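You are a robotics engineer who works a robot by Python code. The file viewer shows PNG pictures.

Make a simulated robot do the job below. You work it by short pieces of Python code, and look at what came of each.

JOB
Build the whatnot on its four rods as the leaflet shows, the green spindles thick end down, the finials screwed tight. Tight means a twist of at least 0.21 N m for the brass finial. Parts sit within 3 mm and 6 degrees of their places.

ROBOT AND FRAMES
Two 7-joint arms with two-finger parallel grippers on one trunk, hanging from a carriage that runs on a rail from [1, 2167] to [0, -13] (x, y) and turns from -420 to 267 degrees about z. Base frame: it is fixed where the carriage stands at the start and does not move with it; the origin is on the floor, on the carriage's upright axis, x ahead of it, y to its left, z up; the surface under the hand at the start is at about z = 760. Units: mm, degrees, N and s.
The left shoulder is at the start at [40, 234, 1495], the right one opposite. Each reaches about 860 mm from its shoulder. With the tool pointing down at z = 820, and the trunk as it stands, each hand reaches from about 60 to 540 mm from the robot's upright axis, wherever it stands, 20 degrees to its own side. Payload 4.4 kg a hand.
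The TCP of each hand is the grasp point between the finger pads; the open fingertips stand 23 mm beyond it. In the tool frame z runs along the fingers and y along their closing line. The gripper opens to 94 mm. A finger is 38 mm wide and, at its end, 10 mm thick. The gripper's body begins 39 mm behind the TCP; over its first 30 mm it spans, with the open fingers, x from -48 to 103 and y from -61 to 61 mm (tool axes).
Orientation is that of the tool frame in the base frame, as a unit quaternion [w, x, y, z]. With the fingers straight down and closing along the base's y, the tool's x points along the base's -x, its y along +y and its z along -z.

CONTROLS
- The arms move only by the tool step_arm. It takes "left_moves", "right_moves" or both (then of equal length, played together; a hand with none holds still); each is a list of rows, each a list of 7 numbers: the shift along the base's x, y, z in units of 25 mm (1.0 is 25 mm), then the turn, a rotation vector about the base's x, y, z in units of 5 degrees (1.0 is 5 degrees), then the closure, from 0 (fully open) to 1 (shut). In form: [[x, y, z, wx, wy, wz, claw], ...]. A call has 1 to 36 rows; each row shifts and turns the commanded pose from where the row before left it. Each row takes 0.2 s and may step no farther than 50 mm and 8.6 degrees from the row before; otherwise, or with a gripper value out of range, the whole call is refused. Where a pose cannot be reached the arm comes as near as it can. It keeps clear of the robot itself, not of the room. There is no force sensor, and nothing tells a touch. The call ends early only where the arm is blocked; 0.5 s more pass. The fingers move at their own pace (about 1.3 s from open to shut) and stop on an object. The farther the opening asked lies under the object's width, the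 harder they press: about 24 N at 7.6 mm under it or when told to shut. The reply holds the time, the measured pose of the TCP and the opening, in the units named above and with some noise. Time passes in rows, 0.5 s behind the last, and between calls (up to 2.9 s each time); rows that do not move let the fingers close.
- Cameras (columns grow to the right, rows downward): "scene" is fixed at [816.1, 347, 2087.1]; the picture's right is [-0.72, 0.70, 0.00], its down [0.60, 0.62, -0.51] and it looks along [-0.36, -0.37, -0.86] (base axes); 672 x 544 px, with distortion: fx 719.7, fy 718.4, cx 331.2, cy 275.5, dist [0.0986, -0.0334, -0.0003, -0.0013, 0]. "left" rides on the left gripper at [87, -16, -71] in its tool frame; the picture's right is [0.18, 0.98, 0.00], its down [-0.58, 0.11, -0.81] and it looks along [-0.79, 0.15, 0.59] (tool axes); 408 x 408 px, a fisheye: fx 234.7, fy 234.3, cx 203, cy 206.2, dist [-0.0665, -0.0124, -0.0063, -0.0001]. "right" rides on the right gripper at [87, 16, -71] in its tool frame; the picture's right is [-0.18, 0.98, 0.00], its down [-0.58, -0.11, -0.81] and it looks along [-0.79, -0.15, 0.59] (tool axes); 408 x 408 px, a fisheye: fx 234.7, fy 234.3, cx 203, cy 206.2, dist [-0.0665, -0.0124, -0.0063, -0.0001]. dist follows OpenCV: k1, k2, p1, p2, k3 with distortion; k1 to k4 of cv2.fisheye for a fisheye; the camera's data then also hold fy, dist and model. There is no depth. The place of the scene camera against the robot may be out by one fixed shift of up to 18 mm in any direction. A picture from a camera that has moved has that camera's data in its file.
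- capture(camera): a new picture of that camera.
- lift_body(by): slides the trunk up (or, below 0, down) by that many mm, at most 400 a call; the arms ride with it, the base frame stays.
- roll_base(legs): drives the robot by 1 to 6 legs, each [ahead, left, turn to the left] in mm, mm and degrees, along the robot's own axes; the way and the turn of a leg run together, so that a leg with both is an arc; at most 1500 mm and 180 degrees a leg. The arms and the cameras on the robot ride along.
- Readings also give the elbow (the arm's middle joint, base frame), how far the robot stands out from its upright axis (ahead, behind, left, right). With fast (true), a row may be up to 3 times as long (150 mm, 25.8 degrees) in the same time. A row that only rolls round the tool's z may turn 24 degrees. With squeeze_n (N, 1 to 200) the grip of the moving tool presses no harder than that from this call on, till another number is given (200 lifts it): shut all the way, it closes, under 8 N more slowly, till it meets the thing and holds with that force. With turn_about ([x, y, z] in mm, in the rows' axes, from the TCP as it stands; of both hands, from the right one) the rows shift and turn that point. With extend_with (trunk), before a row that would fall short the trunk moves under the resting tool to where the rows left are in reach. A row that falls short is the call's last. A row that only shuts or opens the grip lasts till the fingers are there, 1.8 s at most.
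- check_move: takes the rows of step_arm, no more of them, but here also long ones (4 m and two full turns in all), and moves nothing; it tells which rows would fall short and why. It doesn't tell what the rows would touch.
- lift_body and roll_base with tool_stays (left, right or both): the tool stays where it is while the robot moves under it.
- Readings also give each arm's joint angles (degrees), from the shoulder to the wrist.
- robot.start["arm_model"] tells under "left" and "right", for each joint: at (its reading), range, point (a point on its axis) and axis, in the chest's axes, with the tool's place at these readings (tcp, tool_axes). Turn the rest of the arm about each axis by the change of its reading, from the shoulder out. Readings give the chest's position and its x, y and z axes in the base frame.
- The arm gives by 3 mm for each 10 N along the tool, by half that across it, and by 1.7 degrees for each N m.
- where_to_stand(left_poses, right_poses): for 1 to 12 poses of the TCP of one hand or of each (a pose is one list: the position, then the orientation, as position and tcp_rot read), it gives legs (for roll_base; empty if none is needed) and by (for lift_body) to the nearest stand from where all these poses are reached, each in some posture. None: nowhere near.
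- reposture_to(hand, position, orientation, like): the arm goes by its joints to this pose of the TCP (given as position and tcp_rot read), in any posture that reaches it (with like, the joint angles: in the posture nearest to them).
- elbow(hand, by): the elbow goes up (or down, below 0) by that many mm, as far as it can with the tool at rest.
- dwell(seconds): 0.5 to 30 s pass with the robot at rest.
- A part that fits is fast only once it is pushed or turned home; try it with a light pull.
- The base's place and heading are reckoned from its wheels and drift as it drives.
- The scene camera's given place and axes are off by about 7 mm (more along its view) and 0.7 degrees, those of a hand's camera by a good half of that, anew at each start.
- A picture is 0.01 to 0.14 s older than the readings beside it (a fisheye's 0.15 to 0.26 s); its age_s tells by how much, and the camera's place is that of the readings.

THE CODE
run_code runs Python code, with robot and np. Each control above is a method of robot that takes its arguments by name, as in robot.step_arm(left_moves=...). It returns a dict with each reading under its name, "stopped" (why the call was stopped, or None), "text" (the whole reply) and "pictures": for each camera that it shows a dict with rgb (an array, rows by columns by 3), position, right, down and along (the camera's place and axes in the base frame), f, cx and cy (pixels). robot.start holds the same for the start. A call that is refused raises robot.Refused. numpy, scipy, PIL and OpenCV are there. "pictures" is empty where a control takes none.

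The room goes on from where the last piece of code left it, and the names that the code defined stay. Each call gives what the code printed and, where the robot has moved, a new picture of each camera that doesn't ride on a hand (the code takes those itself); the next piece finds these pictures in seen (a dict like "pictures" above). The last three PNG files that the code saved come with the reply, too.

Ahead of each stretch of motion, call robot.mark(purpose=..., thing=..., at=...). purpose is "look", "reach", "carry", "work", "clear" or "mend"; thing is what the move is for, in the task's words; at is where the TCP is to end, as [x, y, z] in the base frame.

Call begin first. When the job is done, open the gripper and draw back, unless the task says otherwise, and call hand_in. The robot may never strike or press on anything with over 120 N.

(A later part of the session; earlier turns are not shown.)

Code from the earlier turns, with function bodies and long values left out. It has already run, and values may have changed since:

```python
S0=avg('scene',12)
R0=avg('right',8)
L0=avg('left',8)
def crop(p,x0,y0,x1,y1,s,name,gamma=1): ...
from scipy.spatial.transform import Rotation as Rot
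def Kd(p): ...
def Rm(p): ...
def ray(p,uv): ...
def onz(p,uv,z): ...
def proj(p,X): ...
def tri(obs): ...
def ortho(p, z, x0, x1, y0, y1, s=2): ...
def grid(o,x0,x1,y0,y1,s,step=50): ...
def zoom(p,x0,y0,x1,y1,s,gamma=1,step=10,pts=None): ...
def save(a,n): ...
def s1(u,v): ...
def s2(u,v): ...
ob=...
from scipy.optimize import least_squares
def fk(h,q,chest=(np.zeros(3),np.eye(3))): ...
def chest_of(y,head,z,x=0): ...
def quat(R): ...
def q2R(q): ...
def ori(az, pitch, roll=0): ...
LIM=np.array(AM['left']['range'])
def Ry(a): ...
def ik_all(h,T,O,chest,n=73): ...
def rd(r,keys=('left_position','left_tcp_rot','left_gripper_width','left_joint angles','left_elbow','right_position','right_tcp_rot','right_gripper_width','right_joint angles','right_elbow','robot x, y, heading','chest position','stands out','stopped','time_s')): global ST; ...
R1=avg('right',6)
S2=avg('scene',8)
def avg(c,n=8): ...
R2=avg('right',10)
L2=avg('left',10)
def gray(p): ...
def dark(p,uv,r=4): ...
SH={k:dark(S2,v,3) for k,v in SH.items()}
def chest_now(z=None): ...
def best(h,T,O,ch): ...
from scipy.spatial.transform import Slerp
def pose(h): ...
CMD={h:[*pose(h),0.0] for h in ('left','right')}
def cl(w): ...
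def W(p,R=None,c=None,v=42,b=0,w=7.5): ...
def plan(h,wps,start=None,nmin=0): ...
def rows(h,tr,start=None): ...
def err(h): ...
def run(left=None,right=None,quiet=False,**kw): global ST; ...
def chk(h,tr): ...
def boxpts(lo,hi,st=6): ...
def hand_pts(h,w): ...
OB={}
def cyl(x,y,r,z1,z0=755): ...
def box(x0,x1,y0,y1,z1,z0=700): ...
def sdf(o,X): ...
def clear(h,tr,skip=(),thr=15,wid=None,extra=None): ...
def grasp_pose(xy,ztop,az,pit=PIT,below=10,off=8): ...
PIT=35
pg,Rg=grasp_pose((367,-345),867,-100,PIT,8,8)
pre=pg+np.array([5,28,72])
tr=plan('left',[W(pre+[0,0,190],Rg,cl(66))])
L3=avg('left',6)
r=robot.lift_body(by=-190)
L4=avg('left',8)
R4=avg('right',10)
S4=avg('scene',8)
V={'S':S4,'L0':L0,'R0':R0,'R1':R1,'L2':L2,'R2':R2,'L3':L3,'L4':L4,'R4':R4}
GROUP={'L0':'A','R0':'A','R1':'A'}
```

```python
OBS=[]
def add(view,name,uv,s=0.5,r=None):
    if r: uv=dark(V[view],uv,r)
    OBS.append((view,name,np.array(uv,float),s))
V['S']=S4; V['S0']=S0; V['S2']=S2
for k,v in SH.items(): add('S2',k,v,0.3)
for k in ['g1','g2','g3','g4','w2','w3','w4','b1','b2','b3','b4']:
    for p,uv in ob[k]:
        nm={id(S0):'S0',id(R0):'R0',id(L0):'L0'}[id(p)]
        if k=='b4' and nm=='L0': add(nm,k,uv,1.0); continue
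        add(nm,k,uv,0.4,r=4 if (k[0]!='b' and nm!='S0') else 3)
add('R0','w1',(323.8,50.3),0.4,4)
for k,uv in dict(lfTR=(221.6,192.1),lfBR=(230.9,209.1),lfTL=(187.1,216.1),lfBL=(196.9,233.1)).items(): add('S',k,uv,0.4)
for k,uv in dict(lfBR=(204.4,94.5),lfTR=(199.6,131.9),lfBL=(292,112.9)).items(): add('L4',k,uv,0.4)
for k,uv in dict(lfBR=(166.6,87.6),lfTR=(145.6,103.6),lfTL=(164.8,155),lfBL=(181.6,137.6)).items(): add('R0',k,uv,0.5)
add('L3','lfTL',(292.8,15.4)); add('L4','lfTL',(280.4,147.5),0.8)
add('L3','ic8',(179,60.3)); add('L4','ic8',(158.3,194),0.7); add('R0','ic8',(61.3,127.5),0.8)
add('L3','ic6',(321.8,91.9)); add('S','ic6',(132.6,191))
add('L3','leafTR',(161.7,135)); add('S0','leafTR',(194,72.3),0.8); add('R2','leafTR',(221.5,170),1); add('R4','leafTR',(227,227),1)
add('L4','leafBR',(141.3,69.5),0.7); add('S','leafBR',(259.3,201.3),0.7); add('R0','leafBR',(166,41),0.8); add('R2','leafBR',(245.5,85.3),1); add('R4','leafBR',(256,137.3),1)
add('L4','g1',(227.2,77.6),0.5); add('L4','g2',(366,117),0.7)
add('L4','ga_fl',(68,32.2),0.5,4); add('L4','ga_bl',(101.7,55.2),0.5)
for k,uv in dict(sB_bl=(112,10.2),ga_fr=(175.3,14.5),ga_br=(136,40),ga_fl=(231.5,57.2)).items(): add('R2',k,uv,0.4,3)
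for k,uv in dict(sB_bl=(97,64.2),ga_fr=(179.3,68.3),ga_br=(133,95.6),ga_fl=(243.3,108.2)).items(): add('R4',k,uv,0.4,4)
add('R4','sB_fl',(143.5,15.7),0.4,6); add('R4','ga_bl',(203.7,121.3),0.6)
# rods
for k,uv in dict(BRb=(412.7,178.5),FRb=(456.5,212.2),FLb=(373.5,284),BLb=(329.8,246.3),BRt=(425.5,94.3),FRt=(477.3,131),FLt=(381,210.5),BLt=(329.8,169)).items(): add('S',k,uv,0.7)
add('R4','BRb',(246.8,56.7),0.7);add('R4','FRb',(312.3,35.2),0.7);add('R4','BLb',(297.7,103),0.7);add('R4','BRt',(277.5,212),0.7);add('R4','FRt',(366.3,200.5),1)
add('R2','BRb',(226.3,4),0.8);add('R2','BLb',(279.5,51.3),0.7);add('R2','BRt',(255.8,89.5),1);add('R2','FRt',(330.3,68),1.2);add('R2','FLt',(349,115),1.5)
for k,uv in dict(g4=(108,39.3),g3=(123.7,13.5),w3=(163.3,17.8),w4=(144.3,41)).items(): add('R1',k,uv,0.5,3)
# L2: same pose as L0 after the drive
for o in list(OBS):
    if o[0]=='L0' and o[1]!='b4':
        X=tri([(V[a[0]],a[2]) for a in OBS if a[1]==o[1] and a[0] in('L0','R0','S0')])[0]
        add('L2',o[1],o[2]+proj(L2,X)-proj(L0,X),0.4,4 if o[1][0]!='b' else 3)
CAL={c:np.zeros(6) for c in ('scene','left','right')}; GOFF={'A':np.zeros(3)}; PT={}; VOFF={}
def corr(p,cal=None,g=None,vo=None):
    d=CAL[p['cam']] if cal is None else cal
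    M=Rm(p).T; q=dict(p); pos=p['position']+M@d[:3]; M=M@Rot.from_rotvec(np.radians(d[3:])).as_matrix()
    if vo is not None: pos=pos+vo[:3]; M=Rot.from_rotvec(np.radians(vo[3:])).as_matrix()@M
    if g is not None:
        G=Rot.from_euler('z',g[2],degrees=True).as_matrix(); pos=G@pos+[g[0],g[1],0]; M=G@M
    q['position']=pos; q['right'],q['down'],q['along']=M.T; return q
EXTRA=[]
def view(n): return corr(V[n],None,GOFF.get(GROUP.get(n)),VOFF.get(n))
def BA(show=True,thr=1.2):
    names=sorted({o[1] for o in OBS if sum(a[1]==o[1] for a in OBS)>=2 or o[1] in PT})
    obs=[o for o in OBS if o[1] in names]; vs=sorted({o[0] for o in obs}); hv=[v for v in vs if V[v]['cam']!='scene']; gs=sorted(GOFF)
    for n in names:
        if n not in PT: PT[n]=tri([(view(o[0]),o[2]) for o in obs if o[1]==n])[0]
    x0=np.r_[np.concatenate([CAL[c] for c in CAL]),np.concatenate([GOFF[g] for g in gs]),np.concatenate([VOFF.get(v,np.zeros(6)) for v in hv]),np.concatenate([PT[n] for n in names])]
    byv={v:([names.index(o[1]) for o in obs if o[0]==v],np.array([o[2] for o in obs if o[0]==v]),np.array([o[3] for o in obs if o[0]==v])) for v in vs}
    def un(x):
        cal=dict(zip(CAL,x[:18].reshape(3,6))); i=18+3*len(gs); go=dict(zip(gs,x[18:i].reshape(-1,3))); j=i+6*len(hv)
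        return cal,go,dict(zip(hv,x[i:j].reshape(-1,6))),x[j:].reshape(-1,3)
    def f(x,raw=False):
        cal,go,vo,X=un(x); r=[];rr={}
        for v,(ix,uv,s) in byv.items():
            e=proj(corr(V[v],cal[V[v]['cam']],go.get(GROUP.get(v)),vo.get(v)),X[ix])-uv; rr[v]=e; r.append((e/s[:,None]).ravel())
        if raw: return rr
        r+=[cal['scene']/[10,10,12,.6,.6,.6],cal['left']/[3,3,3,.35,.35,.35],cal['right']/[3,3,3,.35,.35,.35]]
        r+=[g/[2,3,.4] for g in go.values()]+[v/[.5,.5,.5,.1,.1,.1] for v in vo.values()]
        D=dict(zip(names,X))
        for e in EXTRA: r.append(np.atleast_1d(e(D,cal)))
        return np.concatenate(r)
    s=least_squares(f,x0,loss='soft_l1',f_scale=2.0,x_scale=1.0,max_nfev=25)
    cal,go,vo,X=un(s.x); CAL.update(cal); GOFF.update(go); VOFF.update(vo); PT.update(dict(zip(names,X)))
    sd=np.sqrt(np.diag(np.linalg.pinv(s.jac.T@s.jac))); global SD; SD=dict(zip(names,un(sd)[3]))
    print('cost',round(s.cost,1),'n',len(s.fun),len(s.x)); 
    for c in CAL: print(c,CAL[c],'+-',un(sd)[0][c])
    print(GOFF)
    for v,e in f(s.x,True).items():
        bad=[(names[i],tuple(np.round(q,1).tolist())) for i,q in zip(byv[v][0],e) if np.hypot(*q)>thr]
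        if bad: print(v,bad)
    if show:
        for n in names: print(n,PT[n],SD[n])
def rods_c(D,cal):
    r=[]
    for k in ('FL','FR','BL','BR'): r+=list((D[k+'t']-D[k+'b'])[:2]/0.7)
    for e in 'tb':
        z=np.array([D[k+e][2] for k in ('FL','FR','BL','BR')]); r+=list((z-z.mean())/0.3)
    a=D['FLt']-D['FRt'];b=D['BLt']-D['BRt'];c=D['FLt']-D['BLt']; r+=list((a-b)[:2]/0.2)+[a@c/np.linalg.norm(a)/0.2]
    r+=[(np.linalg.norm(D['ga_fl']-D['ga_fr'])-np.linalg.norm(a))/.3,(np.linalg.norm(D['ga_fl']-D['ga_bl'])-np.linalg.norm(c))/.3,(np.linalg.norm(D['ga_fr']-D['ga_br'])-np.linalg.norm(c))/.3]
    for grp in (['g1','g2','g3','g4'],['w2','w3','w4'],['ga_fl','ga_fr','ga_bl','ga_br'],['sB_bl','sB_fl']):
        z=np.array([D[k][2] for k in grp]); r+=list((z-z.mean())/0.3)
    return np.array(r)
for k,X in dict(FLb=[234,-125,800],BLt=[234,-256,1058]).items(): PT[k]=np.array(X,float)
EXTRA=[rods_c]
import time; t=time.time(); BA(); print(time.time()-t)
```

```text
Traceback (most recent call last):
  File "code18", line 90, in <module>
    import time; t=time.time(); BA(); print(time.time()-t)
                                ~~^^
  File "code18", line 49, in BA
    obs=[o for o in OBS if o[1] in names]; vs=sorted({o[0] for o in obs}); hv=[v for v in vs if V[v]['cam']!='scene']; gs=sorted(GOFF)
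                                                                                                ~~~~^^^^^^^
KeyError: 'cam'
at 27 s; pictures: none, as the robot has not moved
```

```python
S2['cam']='scene'
import time; t=time.time(); BA(); print(time.time()-t)
```

```text
cost 80.1 n 308 168
scene [ -5.     0.24 -19.36  -0.31   0.22   0.49] +- [4.43 3.71 4.95 0.14 0.17 0.15]
left [-1.46  0.33 -0.93 -0.09  0.15 -0.46] +- [1.38 1.92 0.99 0.18 0.21 0.15]
right [ 0.61  3.08  1.87 -0.06 -0.11  0.33] +- [1.57 1.91 1.39 0.14 0.19 0.12]
{'A': array([-0.07, -1.8 , -0.  ])}
R0 [('b3', (2.0, -0.0))]
R2 [('ga_fl', (-0.3, -1.7)), ('FLt', (1.1, 3.9))]
R4 [('leafBR', (0.9, 0.9)), ('ga_fl', (-3.1, -3.9))]
BLb [ 240.25 -248.57  799.04] [1.46 1.36 1.94]
BLt [ 240.38 -248.5  1062.27] [1.4  1.32 1.9 ]
BRb [ -22.76 -247.    799.09] [1.58 1.2  1.93]
BRt [ -22.76 -246.95 1062.36] [1.54 1.14 1.88]
FLb [ 241.14 -117.67  799.07] [1.38 1.43 1.95]
FLt [ 241.16 -117.63 1062.24] [1.29 1.35 1.9 ]
FRb [ -21.93 -116.15  799.06] [1.52 1.22 1.93]
FRt [ -21.99 -116.08 1062.25] [1.46 1.16 1.88]
b1 [318.48 -86.66 784.81] [1.32 1.43 2.35]
b2 [ 612.48 -186.06  798.06] [1.65 1.88 2.35]
b3 [613.52 -59.34 793.14] [1.59 1.95 2.32]
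b4 [ 676.71 -197.85  795.71] [1.83 2.35 3.42]
g1 [ 372.89 -344.57  869.51] [1.32 1.33 1.71]
g2 [ 469.32 -330.59  869.52] [1.33 1.43 1.72]
g3 [ 554.52 -331.3   869.51] [1.52 1.61 1.72]
g4 [ 639.82 -332.11  869.47] [1.78 1.81 1.73]
ga_bl [ 170.46 -517.96  792.38] [1.75 1.5  1.87]
ga_br [ -89.56 -487.05  792.26] [1.86 1.47 1.88]
ga_fl [ 188.16 -388.24  792.83] [1.52 1.28 1.86]
ga_fr [ -73.23 -357.24  792.28] [1.65 1.26 1.87]
ic6 [ 508.15 -507.53  999.07] [1.79 2.2  1.99]
ic8 [ 305.41 -503.39  999.79] [1.64 1.95 1.82]
leafBR [ 288.35 -415.71  849.31] [1.54 1.59 1.96]
leafTR [ 285.74 -564.72 1109.99] [1.98 2.29 1.95]
lfBL [ 443.25 -430.5   869.49] [1.47 1.65 1.81]
lfBR [ 353.65 -428.6   869.58] [1.42 1.54 1.78]
lfTL [ 442.4  -452.27  907.88] [1.49 1.66 1.82]
lfTR [ 353.26 -450.36  908.19] [1.47 1.56 1.76]
sB_bl [-215.68 -407.93  794.09] [1.8  1.58 2.07]
sB_fl [-214.43 -277.61  794.04] [1.68 1.38 2.06]
w2 [ 470.36 -245.88  859.31] [1.25 1.46 1.93]
w3 [ 555.29 -246.23  859.28] [1.47 1.6  1.91]
w4 [ 640.64 -246.45  859.38] [1.74 1.85 1.91]
13.852396011352539
at 27 s; pictures: none, as the robot has not moved
```

```python
OBS=[o for o in OBS if not (o[1]=='ga_fl' and o[0] in('R2','R4')) and not (o[0]=='R2' and o[1]=='FLt')]
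add('R4','ga_fl',(243.3,108.2),.5); add('R2','ga_fl',(231.5,57.2),.5)
MOUNT={}
for h,p in (('left',L4),('right',R4)):
    t,R=pose(h); MOUNT[h]=(R.T@(p['position']-t),Rm(p)@R); print(h,MOUNT[h][0]); print(np.round(MOUNT[h][1],4).tolist())
for h,p in (('left',L0),('right',R0)):
    t,R=np.array(robot.start[h+'_position']),q2R(robot.start[h+'_tcp_rot']); print(h,R.T@(p['position']-t)); print(np.round(Rm(p)@R,4).tolist())
def toolcam(h,cal=None):
    p=dict(L4 if h=='left' else R4); p['position']=MOUNT[h][0]; p['right'],p['down'],p['along']=MOUNT[h][1]; return corr(p,cal)
def fpts(w): return np.array([[x,s*w/2,23] for s in(-1,1) for x in (19,-19)])
print(proj(toolcam('left'),fpts(66.3)),proj(toolcam('right'),fpts(94.3)))
save(zoom(L4,90,110,330,240,6,0.6,pts=proj(toolcam('left'),fpts(66.3))),'l.png')
save(zoom(R1,70,100,330,220,5,0.6,pts=proj(toolcam('right'),fpts(94.3))),'r.png')
t,R=pose('left'); hp=hand_pts('left',66)
cs=[[x,y,z] for x in(-48,-22) for y in(-22,22) for z in(-48,-90)]
save(zoom(S4,225,195,315,285,12,0.6,pts=proj(view('S'),np.array(cs+list(fpts(66.3)))@R.T+t)),'s.png')
```

```text
left [ 85.72 -14.96 -70.87]
[[0.1858, 0.9826, 0.0004], [-0.58, 0.11, -0.8072], [-0.7932, 0.1497, 0.5903]]
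right [ 85.65  18.24 -70.6 ]
[[-0.1828, 0.9831, 0.0023], [-0.5798, -0.1059, -0.8079], [-0.794, -0.149, 0.5894]]
left [ 86.8 -16.7 -71.6]
[[0.1847, 0.9828, -0.0008], [-0.5812, 0.1087, -0.8064], [-0.7925, 0.1494, 0.5913]]
right [ 86.57  17.47 -73.1 ]
[[-0.1846, 0.9828, 0.0018], [-0.581, -0.1076, -0.8067], [-0.7927, -0.15, 0.5909]]
[[144.37 125.16]
 [143.07 176.57]
 [271.6  145.86]
 [248.61 190.4 ]] [[107.16 146.13]
 [133.01 189.28]
 [285.24 117.37]
 [282.36 170.2 ]]
at 27 s; pictures: l.png, r.png, s.png
```

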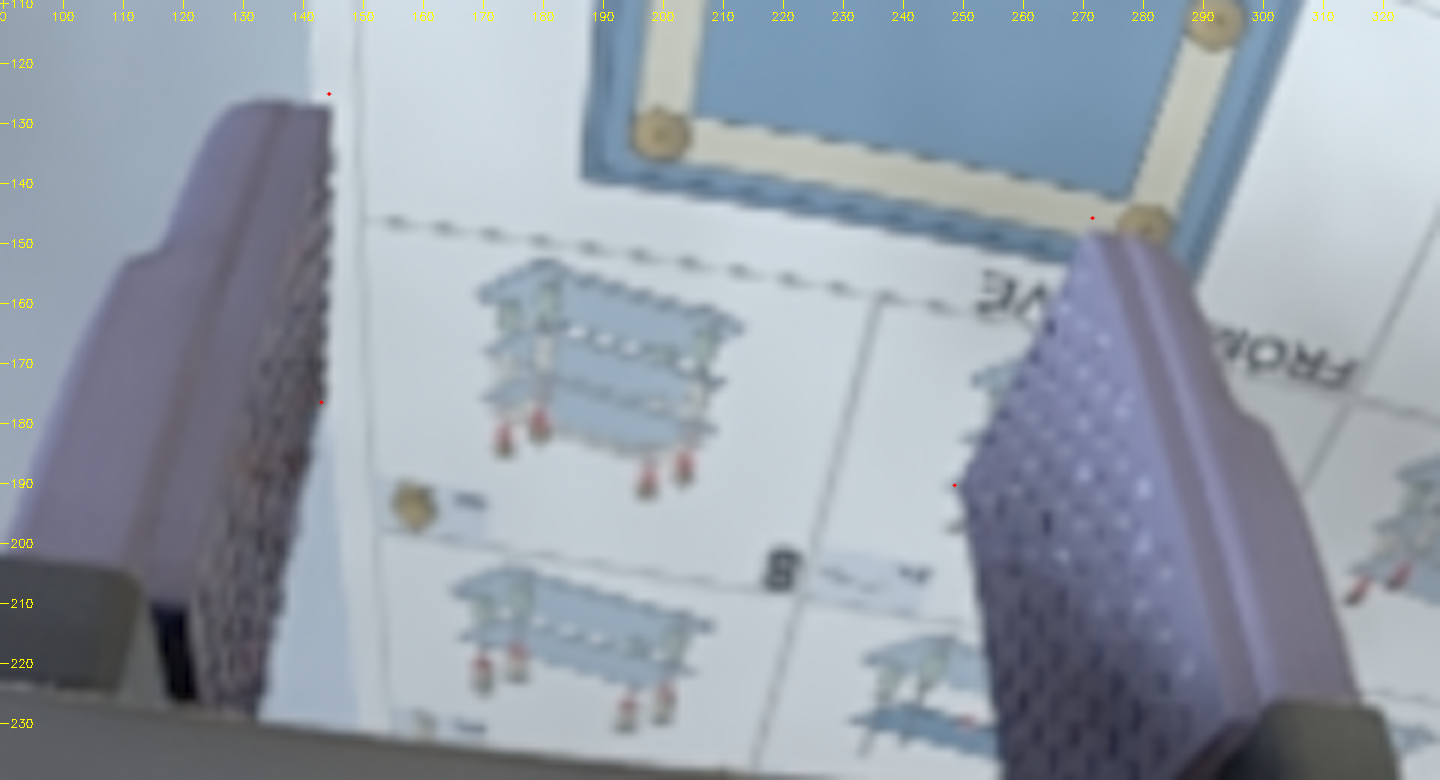

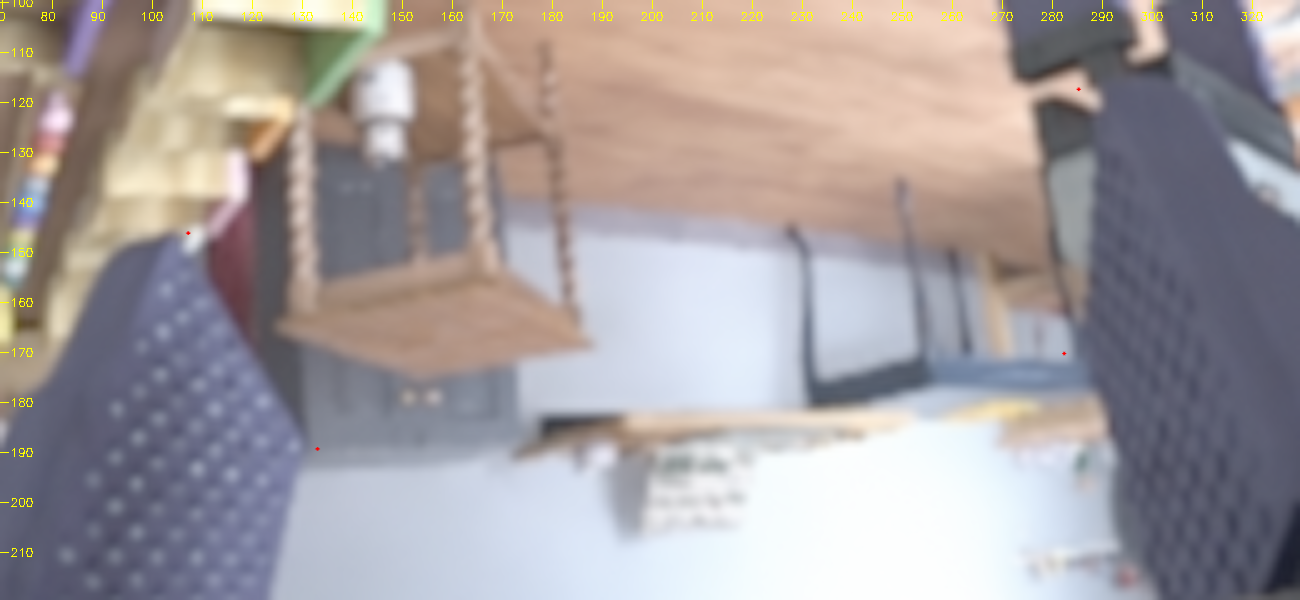

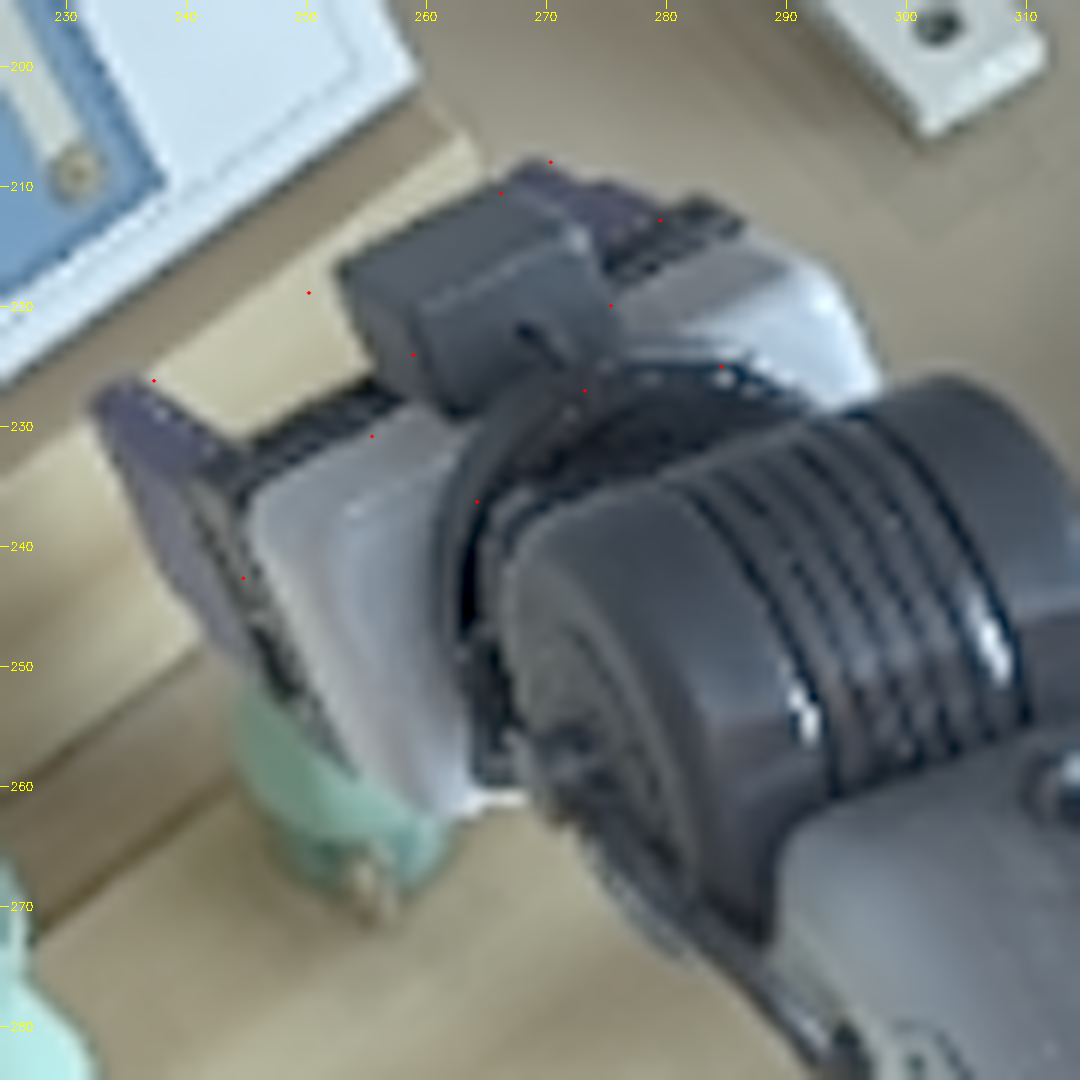

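```python
for i in range(2):
    r=robot.dwell(seconds=0.5); ST=r
    for h in ('left','right'):
        p=robot.capture(camera=h)['pictures'][h]; t,R=pose(h)
        print(h,t,r[h+'_tcp_rot'],p['position'],R.T@(p['position']-t),np.round(p['along'],4).tolist(),r['chest position'],r[h+'_joint angles'])
print(L4['position'],R4['position'])
for h in ('left','right'): print(fk(h,ST[h+'_joint angles'],chest_now())[0])
```

```text
left [ 371.1 -308.8  936.5] [0.298, 0.68, 0.57, -0.352] [ 375.2 -200.6  907.1] [ 85.66 -14.75 -70.95] [-0.0186, -0.9504, 0.3104] [-0.3, 251.5, 1304.5] [26.2, 33.7, -34.1, 89.2, 34.4, -39.8, 8.3]
right [-244.2 -188.4 1040.5] [0.289, 0.272, 0.914, -0.083] [-327.  -112.8 1049.6] [ 85.46  18.27 -70.83] [0.7472, -0.6638, -0.0303] [-0.3, 251.5, 1304.5] [-3.1, 28.4, 17.1, 132.0, 58.2, -100.5, -26.3]
left [ 371.6 -310.2  937.2] [0.298, 0.68, 0.57, -0.352] [ 375.2 -200.6  907. ] [ 87.05 -15.49 -71.55] [-0.0186, -0.9504, 0.3105] [-0.3, 251.5, 1304.5] [26.2, 33.6, -34.1, 89.2, 34.4, -39.7, 8.3]
right [-243.2 -188.4 1039.7] [0.289, 0.272, 0.914, -0.083] [-327.  -112.8 1049.5] [ 85.75  17.73 -71.88] [0.7473, -0.6638, -0.0303] [-0.3, 251.5, 1304.5] [-3.1, 28.4, 17.1, 132.0, 58.2, -100.5, -26.3]
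[ 375.4 -200.7  907.5] [-327.1 -112.9 1050. ]
[ 370.95 -310.79  936.13]
[-243.59 -189.04 1039.62]
at 28 s; pictures: scene
```

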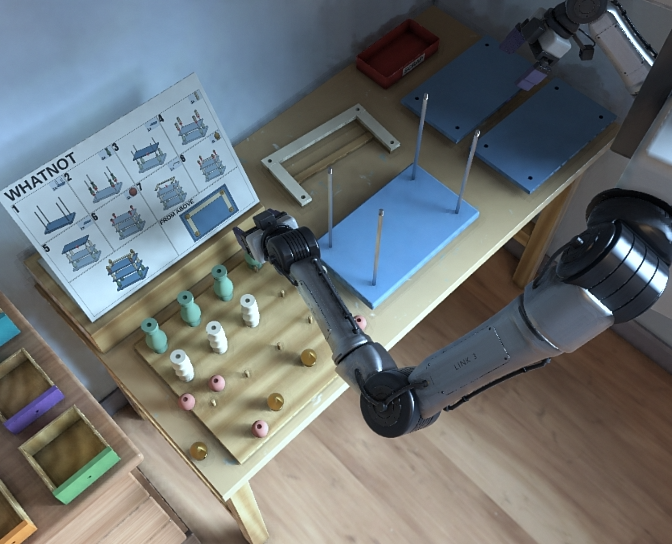

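```python
for h,s in (('left',-1),('right',1)):
    al=np.array([-.7928,-s*.149,.591]); al/=np.linalg.norm(al); ri=np.array([-s*.149,.7928,0]); ri/=np.linalg.norm(ri)
    MOUNT[h]=(np.array([86.7,s*16.3,-71.2]),np.array([ri,np.cross(al,ri),al]))
def tool_of(p):
    m,M=MOUNT[p['cam']]; R=Rm(p).T@M; return p['position']-R@m,R
def pose(h):
    p=dict(robot.capture(camera=h)['pictures'][h]); p['cam']=h; t,R=tool_of(p); U,_,Vt=np.linalg.svd(R); return t,U@Vt
print(pose('left'),err('left'),err('right'))
L5=avg('left',8); V['L4']=L5; R5=avg('right',10); V['R4']=R5
print(np.abs(L5['rgb']-L4['rgb']).mean(),dark(L5,(68,32.2),4),dark(L4,(68,32.2),4),dark(R5,(143.5,15.7),6),dark(R4,(143.5,15.7),6))
save(np.vstack([zoom(L0,90,110,330,205,6,0.6,pts=proj(toolcam('left'),fpts(94))),zoom(R2,80,105,320,200,6,0.5,pts=proj(toolcam('right'),fpts(94.3)))]),'l.png')
```

```text
(array([ 372.25, -309.83,  937.19]), array([[ 0.1 ,  0.98, -0.14],
       [ 0.56, -0.17, -0.81],
       [-0.82,  0.  , -0.57]])) (array([-0.89,  0.71,  1.6 ]), array([-0.01, -0.22, -0.07])) (array([ 2.18,  1.06, -0.2 ]), array([-0.17,  0.03,  0.01]))
4.859151 [67.65 32.86] [67.94 32.27] [143.7   15.99] [143.76  15.56]
at 28 s; pictures: l.png
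```

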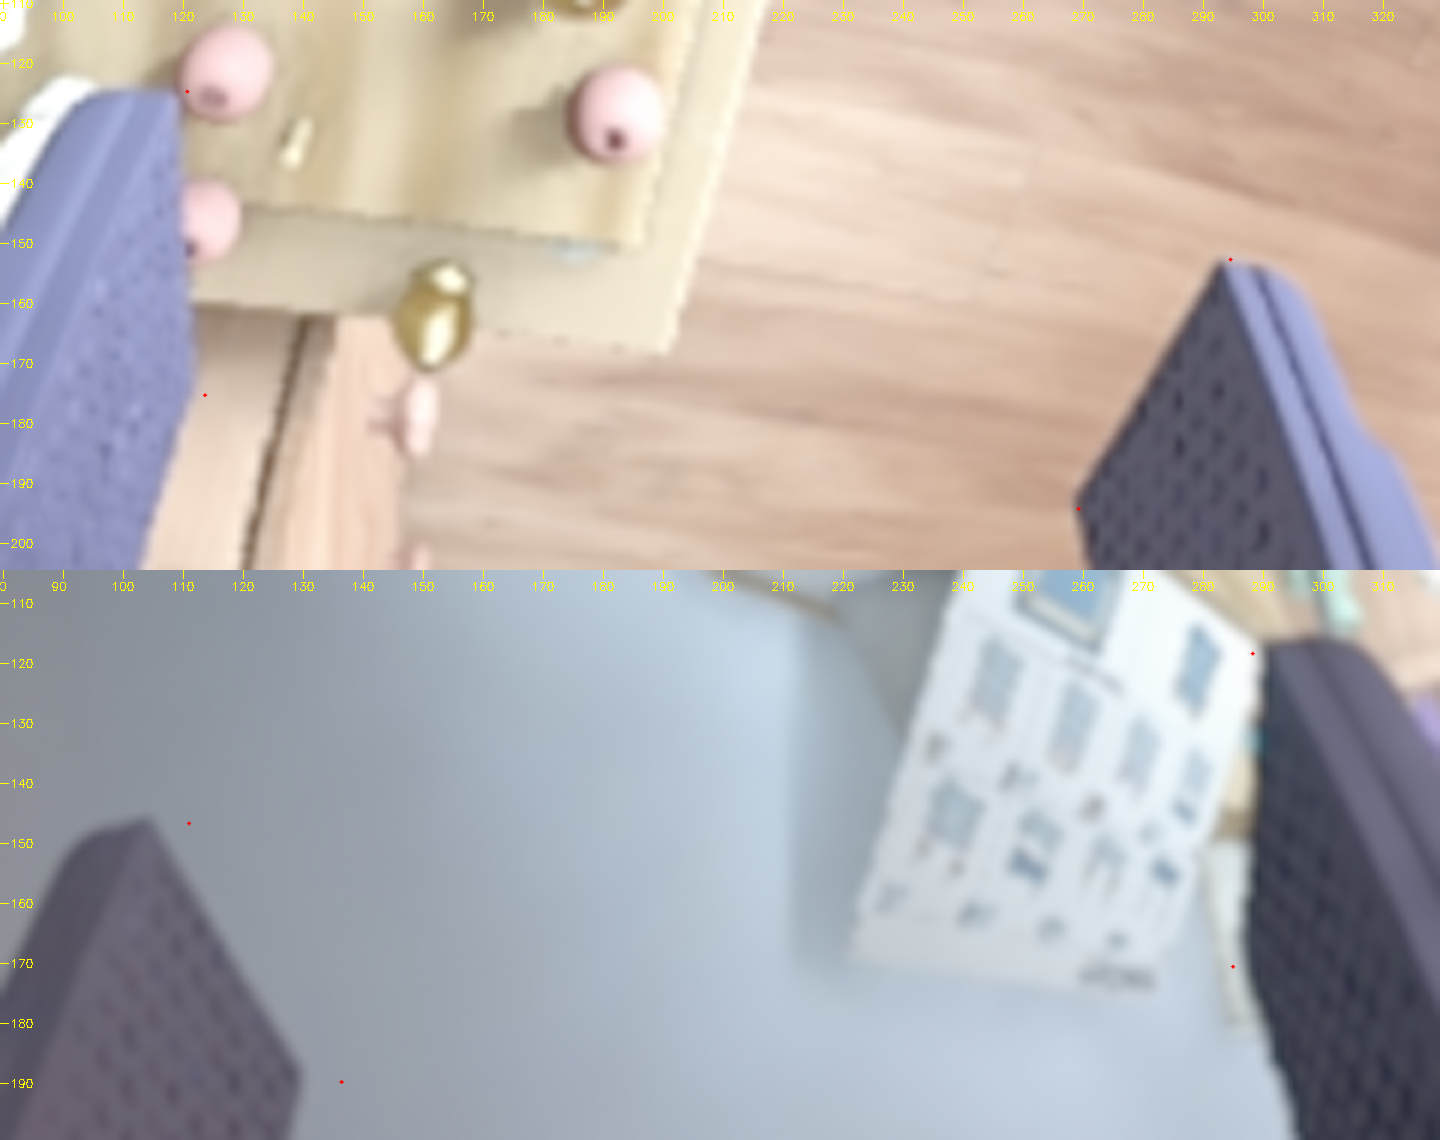

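```python
OBS=[(v,n,uv+({'L4':[-.25,.6],'R4':[-.05,.43]}.get(v,[0,0])),s) for v,n,uv,s in OBS]
FING=[('left',94,[(119.3,125.3),(122,173.5),(293,153.3),(268.3,193)]),('left',66.3,[(144.5,127.2),(143.2,175),(271,148.5),(249.6,190.3)]),
      ('right',94.3,[(104.3,145.8),(130,188.5),(290.3,116.6),(286.5,166.5)])]
def fing_c(D,cal):
    r=[]
    for h,w,uv in FING:
        Pn=fpts(w); Pn[:,0]*=18.5/19
        r.append(((proj(toolcam(h,cal[h]),Pn)-uv)/[[.7,1],[.7,2],[.7,1],[.7,1]] if h=='left' else (proj(toolcam(h,cal[h]),Pn)-uv)/[[.7,1],[.7,1],[.7,1],[.7,2]]).ravel())
    return np.concatenate(r)
EXTRA=[rods_c,fing_c]; BA(); print(fing_c(PT,CAL))
```

```text
cost 52.6 n 330 168
scene [ 1.14 -2.44 -7.65 -0.41 -0.03  0.21] +- [4.07 3.57 3.32 0.14 0.15 0.11]
left [-0.98  0.76 -0.59  0.04  0.36 -0.42] +- [0.44 0.42 0.44 0.16 0.16 0.11]
right [ 1.34  2.84  7.66 -0.    0.22  0.36] +- [0.43 0.44 0.58 0.11 0.14 0.12]
{'A': array([-1.18, -2.33, -0.04])}
R0 [('b3', (2.4, -0.1))]
BLb [ 241.78 -247.77  801.32] [1.07 1.09 1.17]
BLt [ 241.72 -247.73 1062.71] [0.98 1.03 0.98]
BRb [ -17.93 -247.78  801.31] [1.08 0.93 1.16]
BRt [ -17.78 -247.73 1062.79] [1.02 0.82 0.93]
FLb [ 241.8  -118.09  801.31] [1.1  1.14 1.19]
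FLt [ 241.75 -118.   1062.73] [0.97 1.04 0.98]
FRb [ -17.78 -118.03  801.3 ] [1.1  0.94 1.16]
FRt [ -17.73 -117.97 1062.7 ] [1.   0.84 0.93]
b1 [318.65 -87.37 786.86] [1.17 1.17 1.79]
b2 [ 610.21 -184.02  799.73] [1.18 1.2  1.62]
b3 [610.56 -58.17 795.67] [1.22 1.11 1.51]
b4 [ 673.97 -195.51  797.35] [1.31 1.75 2.99]
g1 [ 373.86 -343.05  870.  ] [0.54 0.98 0.68]
g2 [ 468.96 -328.68  870.04] [0.75 0.96 0.71]
g3 [ 553.48 -328.89  870.03] [0.9  1.11 0.74]
g4 [ 638.07 -329.24  869.99] [1.1  1.25 0.75]
ga_bl [ 173.66 -516.63  792.86] [1.07 1.19 1.02]
ga_br [ -83.39 -486.98  792.8 ] [1.13 1.17 1.02]
ga_fl [ 189.66 -387.9   792.9 ] [0.89 0.98 0.99]
ga_fr [ -68.09 -358.16  792.82] [1.   1.01 1.01]
ic6 [ 508.36 -503.71  998.85] [1.03 1.74 1.21]
ic8 [ 307.58 -500.11  999.23] [0.8  1.4  0.92]
leafBR [ 290.69 -413.46  850.31] [0.86 1.23 1.07]
leafTR [ 288.39 -561.32 1108.84] [1.2  1.97 1.1 ]
lfBL [ 443.72 -427.66  869.97] [0.76 1.18 0.85]
lfBR [ 355.14 -426.15  870.04] [0.64 1.1  0.81]
lfTL [ 443.02 -449.33  908.  ] [0.76 1.17 0.94]
lfTR [ 354.82 -447.75  908.2 ] [0.66 1.08 0.79]
sB_bl [-208.99 -409.23  794.92] [1.05 1.33 1.35]
sB_fl [-208.31 -279.67  794.89] [0.98 1.09 1.35]
w2 [ 469.53 -244.2   860.25] [0.79 1.02 1.04]
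w3 [ 553.85 -244.13  860.26] [0.94 1.08 1.02]
w4 [ 638.39 -244.22  860.32] [1.17 1.26 1.02]
[-0.53 -0.15 -0.12  0.55 -0.31 -0.42 -0.18  0.58  0.97  0.01  0.7   0.99  0.26 -0.89 -1.03  0.37  0.89 -0.09  1.63  0.89 -1.06 -0.87 -0.89  1.32]
at 28 s; pictures: none, as the robot has not moved
```

```python
for h in CMD: CMD[h][:2]=pose(h)
ROD={k:PT[k+'t'][:2].copy() for k in('FL','FR','BL','BR')}; ZT=1062.7; ZB=801.3
for k in ROD: OB[k]=cyl(*ROD[k],4,ZT)
for k in ('g1','g2','g3','g4'): OB[k]=cyl(*PT[k][:2],19,870)
for k in ('w2','w3','w4'): OB[k]=cyl(*PT[k][:2],17,860.3)
for k in ('b1','b2','b3','b4'): OB[k]=cyl(*PT[k][:2],15,789 if k=='b1' else 799)
w1=onz(view('R0'),(323.8,50.3),850); print(w1); OB['w1']=cyl(*w1[:2],17,851)
for k in ('f1','f2','f3','f4'):
    X,e=tri([(view({id(S0):'S0',id(R0):'R0',id(L0):'L0'}[id(p)]),uv) for p,uv in ob[k]]); print(k,X,e); PT[k]=X; OB[k]=cyl(*X[:2],16,X[2]+22)
OB['base']=box(-58,282,-288,-78,802); OB['board']=box(342,680,-368,-38,771); OB['table']=box(-530,735,-640,-12,760); OB['stand']=box(283,720,-620,-396,848)
PIT=37
pg,Rg=grasp_pose(PT['g1'][:2],870,-100,PIT,9,9); print(pg)
tr=plan('left',[W(pg+[1,6,28],Rg,v=25,b=15),W(pg,v=12)]); clear('left',tr,thr=20)
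robot.mark(purpose='reach',thing='first green spindle',at=list(pg))
run(left=tr)
```

```text
[ 318.09 -197.59  850.  ]
f1 [ 265.19 -365.11  776.1 ] [0.2, 0.2]
f2 [446.28 -97.65 790.78] [1.3, 1.7, 1.5]
f3 [553.48 -74.93 791.63] [1.7, 2.1, 2.6]
f4 [ 716.43 -108.07  778.2 ] [0.3, 0.3]
[ 375.1  -335.97  866.42]
clear: {('g1', 'fing'): (13.5, 1)}
left 6 rows [375.2, -335.8, 864.3] err [-0.93 -0.08 -1.8 ] [-0.32  0.13 -0.1 ] w 66.3 q [29.7, 28.4, -38.8, 72.0, 39.4, -30.0, 0.4] el [433.4, 110.1, 1024.4] chest 1304.5 t 29.3
at 29 s; pictures: scene
```

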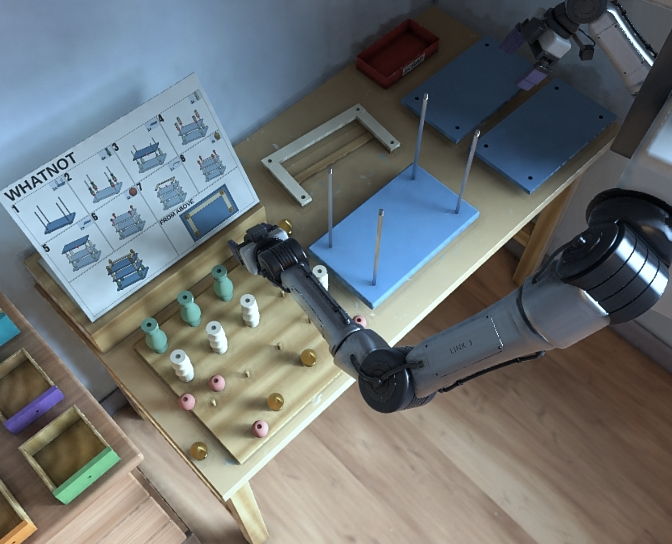

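```python
La=avg('left',6); print(err('left'))
def circ(c,r,n=24,R=np.eye(3)): th=np.linspace(0,2*np.pi,n,endpoint=False); return np.array(c)+np.c_[r*np.cos(th),r*np.sin(th),0*th]@R.T
g=PT['g1']
save(zoom(La,90,0,330,240,5,0.8,pts=proj(corr(La),np.vstack([circ([*g[:2],870],15),circ([*g[:2],770],14)]))),'l.png')
```

```text
(array([-0.93, -0.08, -1.8 ]), array([-0.32,  0.13, -0.1 ]))
at 29 s; pictures: l.png
```

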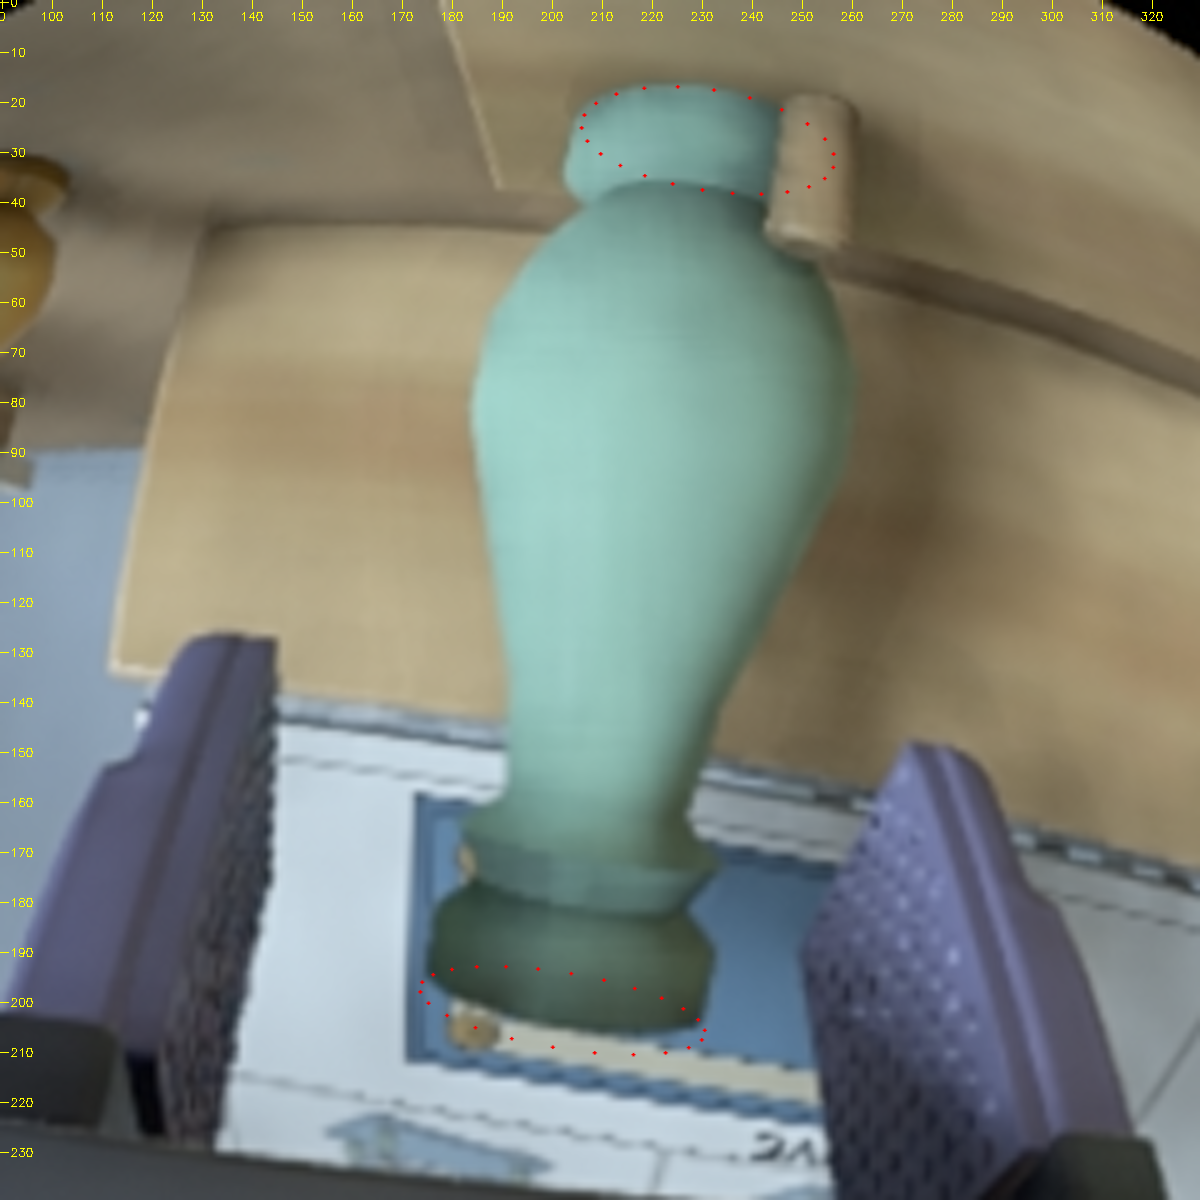

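```python
V['La']=La
def grip(h,w,n=1,**kw):
    return run(**{h:[(CMD[h][0],CMD[h][1],cl(w))]*n},**kw)
robot.mark(purpose='reach',thing='first green spindle',at=list(CMD['left'][0]))
grip('left',18)
Lb=avg('left',4)
save(zoom(Lb,90,0,330,240,5,0.8,pts=proj(corr(La),np.vstack([circ([*g[:2],870],15),circ([*g[:2],770],14)]))),'l.png')
```

```text
left 1 rows [375.0, -335.8, 864.3] err [-1.12 -0.09 -1.83] [-0.3   0.13 -0.1 ] w 26.2 q [29.7, 28.4, -38.8, 72.0, 39.3, -30.1, 0.4] el [433.4, 110.1, 1024.4] chest 1304.5 t 30.5
at 31 s; pictures: scene, l.png
```

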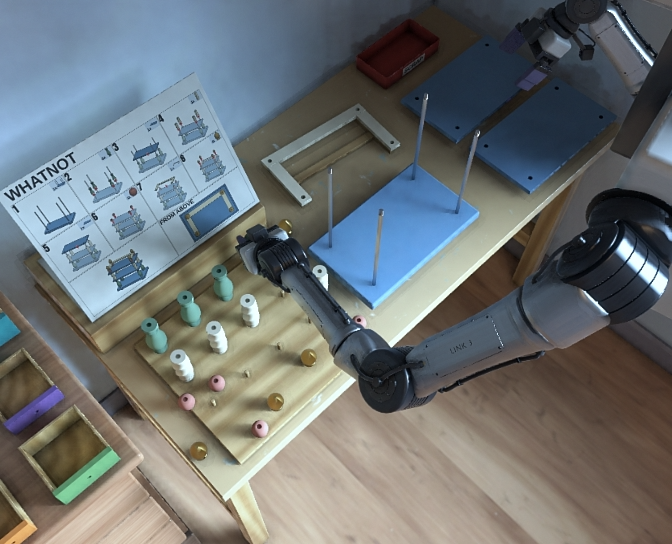

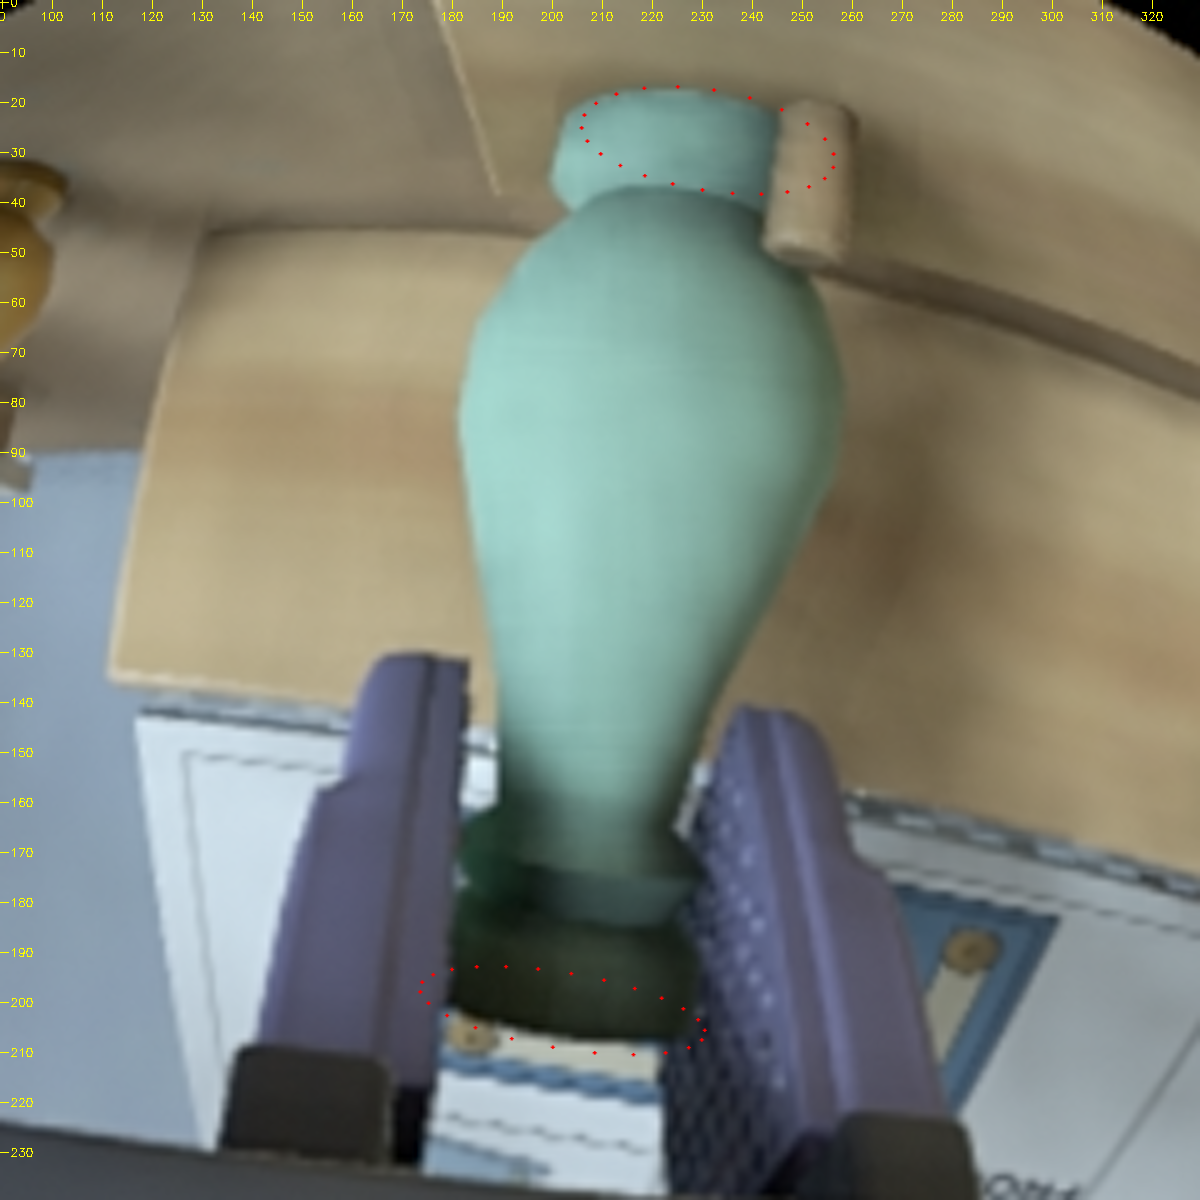

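```python
def simik(h,q,tr,ch,wq=np.ones(7),k0=0.0,qr=None):
    q=np.array(q,float); out=[]
    for p,R,c in tr:
        for it in range(5):
            T,O,pts,ax=fk(h,q,ch); J=np.vstack([np.cross(ax,T-pts).T/300,ax.T])
            e=np.r_[(p-T)/300,Rot.from_matrix(R@O.T).as_rotvec()]; Wi=np.diag(1/wq)
            Ji=Wi@J.T@np.linalg.inv(J@Wi@J.T+1e-6*np.eye(6)); dq=Ji@e
            if k0: dq+=(np.eye(7)-Ji@J)@(k0*np.radians(qr-q))
            q+=np.degrees(dq)
        out.append((q.copy(),fk(h,q,ch)[2]))
    return out
def trbetween(h,qa,qb,ch):
    Ta,Oa=fk(h,qa,ch)[:2];Tb,Ob=fk(h,qb,ch)[:2]; return plan(h,[W(Tb,Ob,v=15,w=3)],start=(Ta,Oa,0))
for qa,qb in [([26.3,33.7,-34.1,89.2,34.4,-39.8,8.3],[29.7,28.4,-38.8,72,39.4,-30,0.4]),([2.7,21.9,3.7,108.3,23.1,-110.9,81.7],[25.9,33.2,-33.4,88.9,34.5,-39.9,7.4])]:
    o=simik('left',qa,trbetween('left',qa,qb,chest_now()),chest_now()); print(o[-1][0],qb,o[-1][1][3],fk('left',qb,chest_now())[2][3])
def armclear(h,tr,q=None,thr=60,ch=None):
    ch=ch or chest_now(); o=simik(h,q or ST[h+'_joint angles'],tr,ch); out={}
    for i,(q,pts) in enumerate(o):
        for nm,a,b,r in (('fore',pts[3],pts[5],42),('elb',pts[3],pts[3],70),('up',pts[1],pts[3],55)):
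            X=a+np.linspace(0,1,25)[:,None]*(b-a)
            for n,ob_ in OB.items():
                d=sdf(ob_,X).min()-r
                if d<thr and d<out.get((n,nm),(1e9,))[0]: out[(n,nm)]=(round(float(d)),i)
    Q=np.array([a[0] for a in o]); m=np.minimum(Q-LIM[:,0],LIM[:,1]-Q)
    print('arm:',out,'margins',np.round(m.min(0)),'end q',np.round(Q[-1]),'elbow',np.round(o[-1][1][3])); return list(Q[-1])
t,R=pose('left'); HB=R.T@(np.array([373.2,-343,770])-t); HA=R.T@np.array([0,0,1.]); print(HB,HA)
def over(rod,z,az,pit=None):
    R=ori(az,pit or PIT,180); a=R@HA; R=Rot.align_vectors([[0,0,1]],[a])[0].as_matrix()@R
    return np.array([*rod,z])-R@HB,R
def held(r=19,H=100):
    Bm=Rot.align_vectors([HA],[[0,0,1]])[0].as_matrix(); return {'part':np.vstack([circ(HB+HA*z,r,12,Bm) for z in np.linspace(0,H,8)])}
for az in (-110,-120,-130):
    pt,Rt=over(ROD['BR'],ZT+10,az); p0=CMD['left'][0]
    tr=plan('left',[W(p0+[0,0,35],v=20,b=15),W([350,-290,pt[2]+22],ori(-108,PIT,180),b=90),W(pt+[15,10,20],Rt,b=20),W(pt,v=20)])
    dn=plan('left',[W(over(ROD['BR'],ZB+1,az)[0])],start=tr[-1])
    print(az,len(tr)); q=armclear('left',tr); armclear('left',dn,q); clear('left',tr,skip=['g1'],wid=27,extra=held(),thr=20); clear('left',dn,skip=['g1'],wid=45,thr=25)
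```

```text
[ 29.77  28.48 -38.98  72.    39.39 -29.93   0.57] [29.7, 28.4, -38.8, 72, 39.4, -30, 0.4] [ 434.47  110.19 1022.7 ] [ 434.06  110.31 1022.34]
[ 26.23  33.61 -34.14  88.9   34.45 -39.59   8.12] [25.9, 33.2, -33.4, 88.9, 34.5, -39.9, 7.4] [ 460.18  140.1  1027.44] [ 458.04  140.52 1025.55]
[71.69  0.56 62.08] [-0.8 -0.  -0.6]
-110 19
arm: {('FL', 'elb'): (21, 18), ('FL', 'fore'): (38, 18), ('FL', 'up'): (36, 18)} margins [ 96.  25.  88.  22. 115.  21. 129.] end q [ 51.   2. -59. 114.  16. -91.  43.] elbow [ 287.  -37. 1081.]
arm: {('FL', 'fore'): (38, 0), ('FL', 'elb'): (29, 0), ('FL', 'up'): (44, 0), ('FR', 'fore'): (0, 5)} margins [ 98.  26.  76.  30. 150.  26. 123.] end q [ 32.   8. -71.  92.  -5. -55.  49.] elbow [300.  64. 991.]
clear: {('board', 'part'): (10.6, 0), ('BR', 'part'): (17.9, 17)}
clear: {('FR', 'cam'): (4.3, 1), ('BR', 'fing'): (18.0, 1), ('BR', 'rail'): (22.9, 7), ('FR', 'palm'): (22.9, 3), ('FR', 'wrist'): (0.7, 7), ('BR', 'box'): (12.8, 7)}
-120 19
arm: {('FL', 'fore'): (41, 18), ('FL', 'elb'): (33, 18), ('FL', 'up'): (48, 18)} margins [ 96.  28.  90.  23. 115.  28. 137.] end q [ 51.   5. -57. 114.  24. -85.  35.] elbow [ 304.  -33. 1081.]
arm: {('FL', 'fore'): (37, 1), ('FL', 'elb'): (40, 0), ('FL', 'up'): (55, 0), ('FR', 'fore'): (23, 7)} margins [ 97.  28.  79.  30. 142.  33. 137.] end q [ 31.   9. -68.  92.   5. -48.  35.] elbow [309.  70. 989.]
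clear: {('board', 'part'): (10.5, 0), ('BR', 'part'): (17.9, 17)}
clear: {('BR', 'fing'): (18.0, 1), ('BR', 'rail'): (22.9, 7), ('FR', 'palm'): (19.9, 7), ('BR', 'box'): (12.8, 7), ('FR', 'wrist'): (9.5, 7)}
-130 19
arm: {('FL', 'fore'): (45, 18), ('FL', 'elb'): (44, 18), ('FL', 'up'): (59, 18)} margins [ 96.  30.  92.  24. 114.  33. 146.] end q [ 51.   7. -55. 113.  33. -79.  25.] elbow [ 319.  -31. 1083.]
arm: {('FL', 'fore'): (29, 2), ('FL', 'elb'): (51, 0), ('FR', 'fore'): (45, 5)} margins [ 97.  30.  81.  31. 132.  38. 147.] end q [ 31.  10. -66.  91.  18. -43.  18.] elbow [318.  70. 992.]
clear: {('board', 'part'): (10.5, 0), ('BR', 'part'): (17.9, 17)}
clear: {('BR', 'fing'): (18.0, 1), ('BR', 'rail'): (22.9, 7), ('BR', 'box'): (12.8, 7)}
at 31 s; pictures: none, as the robot has not moved
```

```python
def still(tr,n=2): return list(tr)+[tr[-1]]*n
pt,Rt=over(ROD['BR'],ZT+10,-130); p0=CMD['left'][0]
tr=plan('left',[W(p0+[0,0,35],v=20,b=15),W([350,-290,pt[2]+22],ori(-108,PIT,180),b=90),W(pt+[15,10,20],Rt,b=20),W(pt,v=20)])
robot.mark(purpose='carry',thing='first green spindle',at=list(over(ROD['BR'],ZB,-130)[0]))
run(left=still(tr))
Lc=avg('left',6); Rc=avg('right',8); Sc=avg('scene',6)
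def bottom():
    t,R=pose('left'); return t+R@HB,R@HA
B,A=bottom(); print(B,A*57.3)
def show_ins(rod,Lp,Rp,r=14,extra=None):
    B,A=bottom(); pts=np.vstack([circ(B,r,16),circ([*ROD[rod],ZT],4,8)])
    a=zoom(Lp,160,0,300,90,8,0.8,pts=proj(corr(Lp),pts))
    u=proj(corr(Rp),[*ROD[rod],ZT]).astype(int); x0=int(np.clip(u[0]-35,0,338)); y0=int(np.clip(u[1]-20,0,360))
    b=zoom(Rp,x0,y0,x0+70,y0+45,16,0.7,pts=proj(corr(Rp),pts))
    save(np.vstack([a,b]),'i.png')
show_ins('BR',Lc,Rc)
save(zoom(Lc,0,0,408,260,3,step=20),'l.png')
```

```text
left 21 rows [-14.1, -243.7, 1167.8] err [ 0.08 -0.46 -0.13] [-0.    0.07 -0.25] w 26.2 q [51.0, 6.6, -55.2, 113.0, 33.3, -78.6, 24.8] el [315.9, -28.8, 1083.7] chest 1304.5 t 34.8
[ -17.84 -248.17 1072.57] [ 0.07  0.   57.3 ]
at 35 s; pictures: scene, i.png, l.png
```

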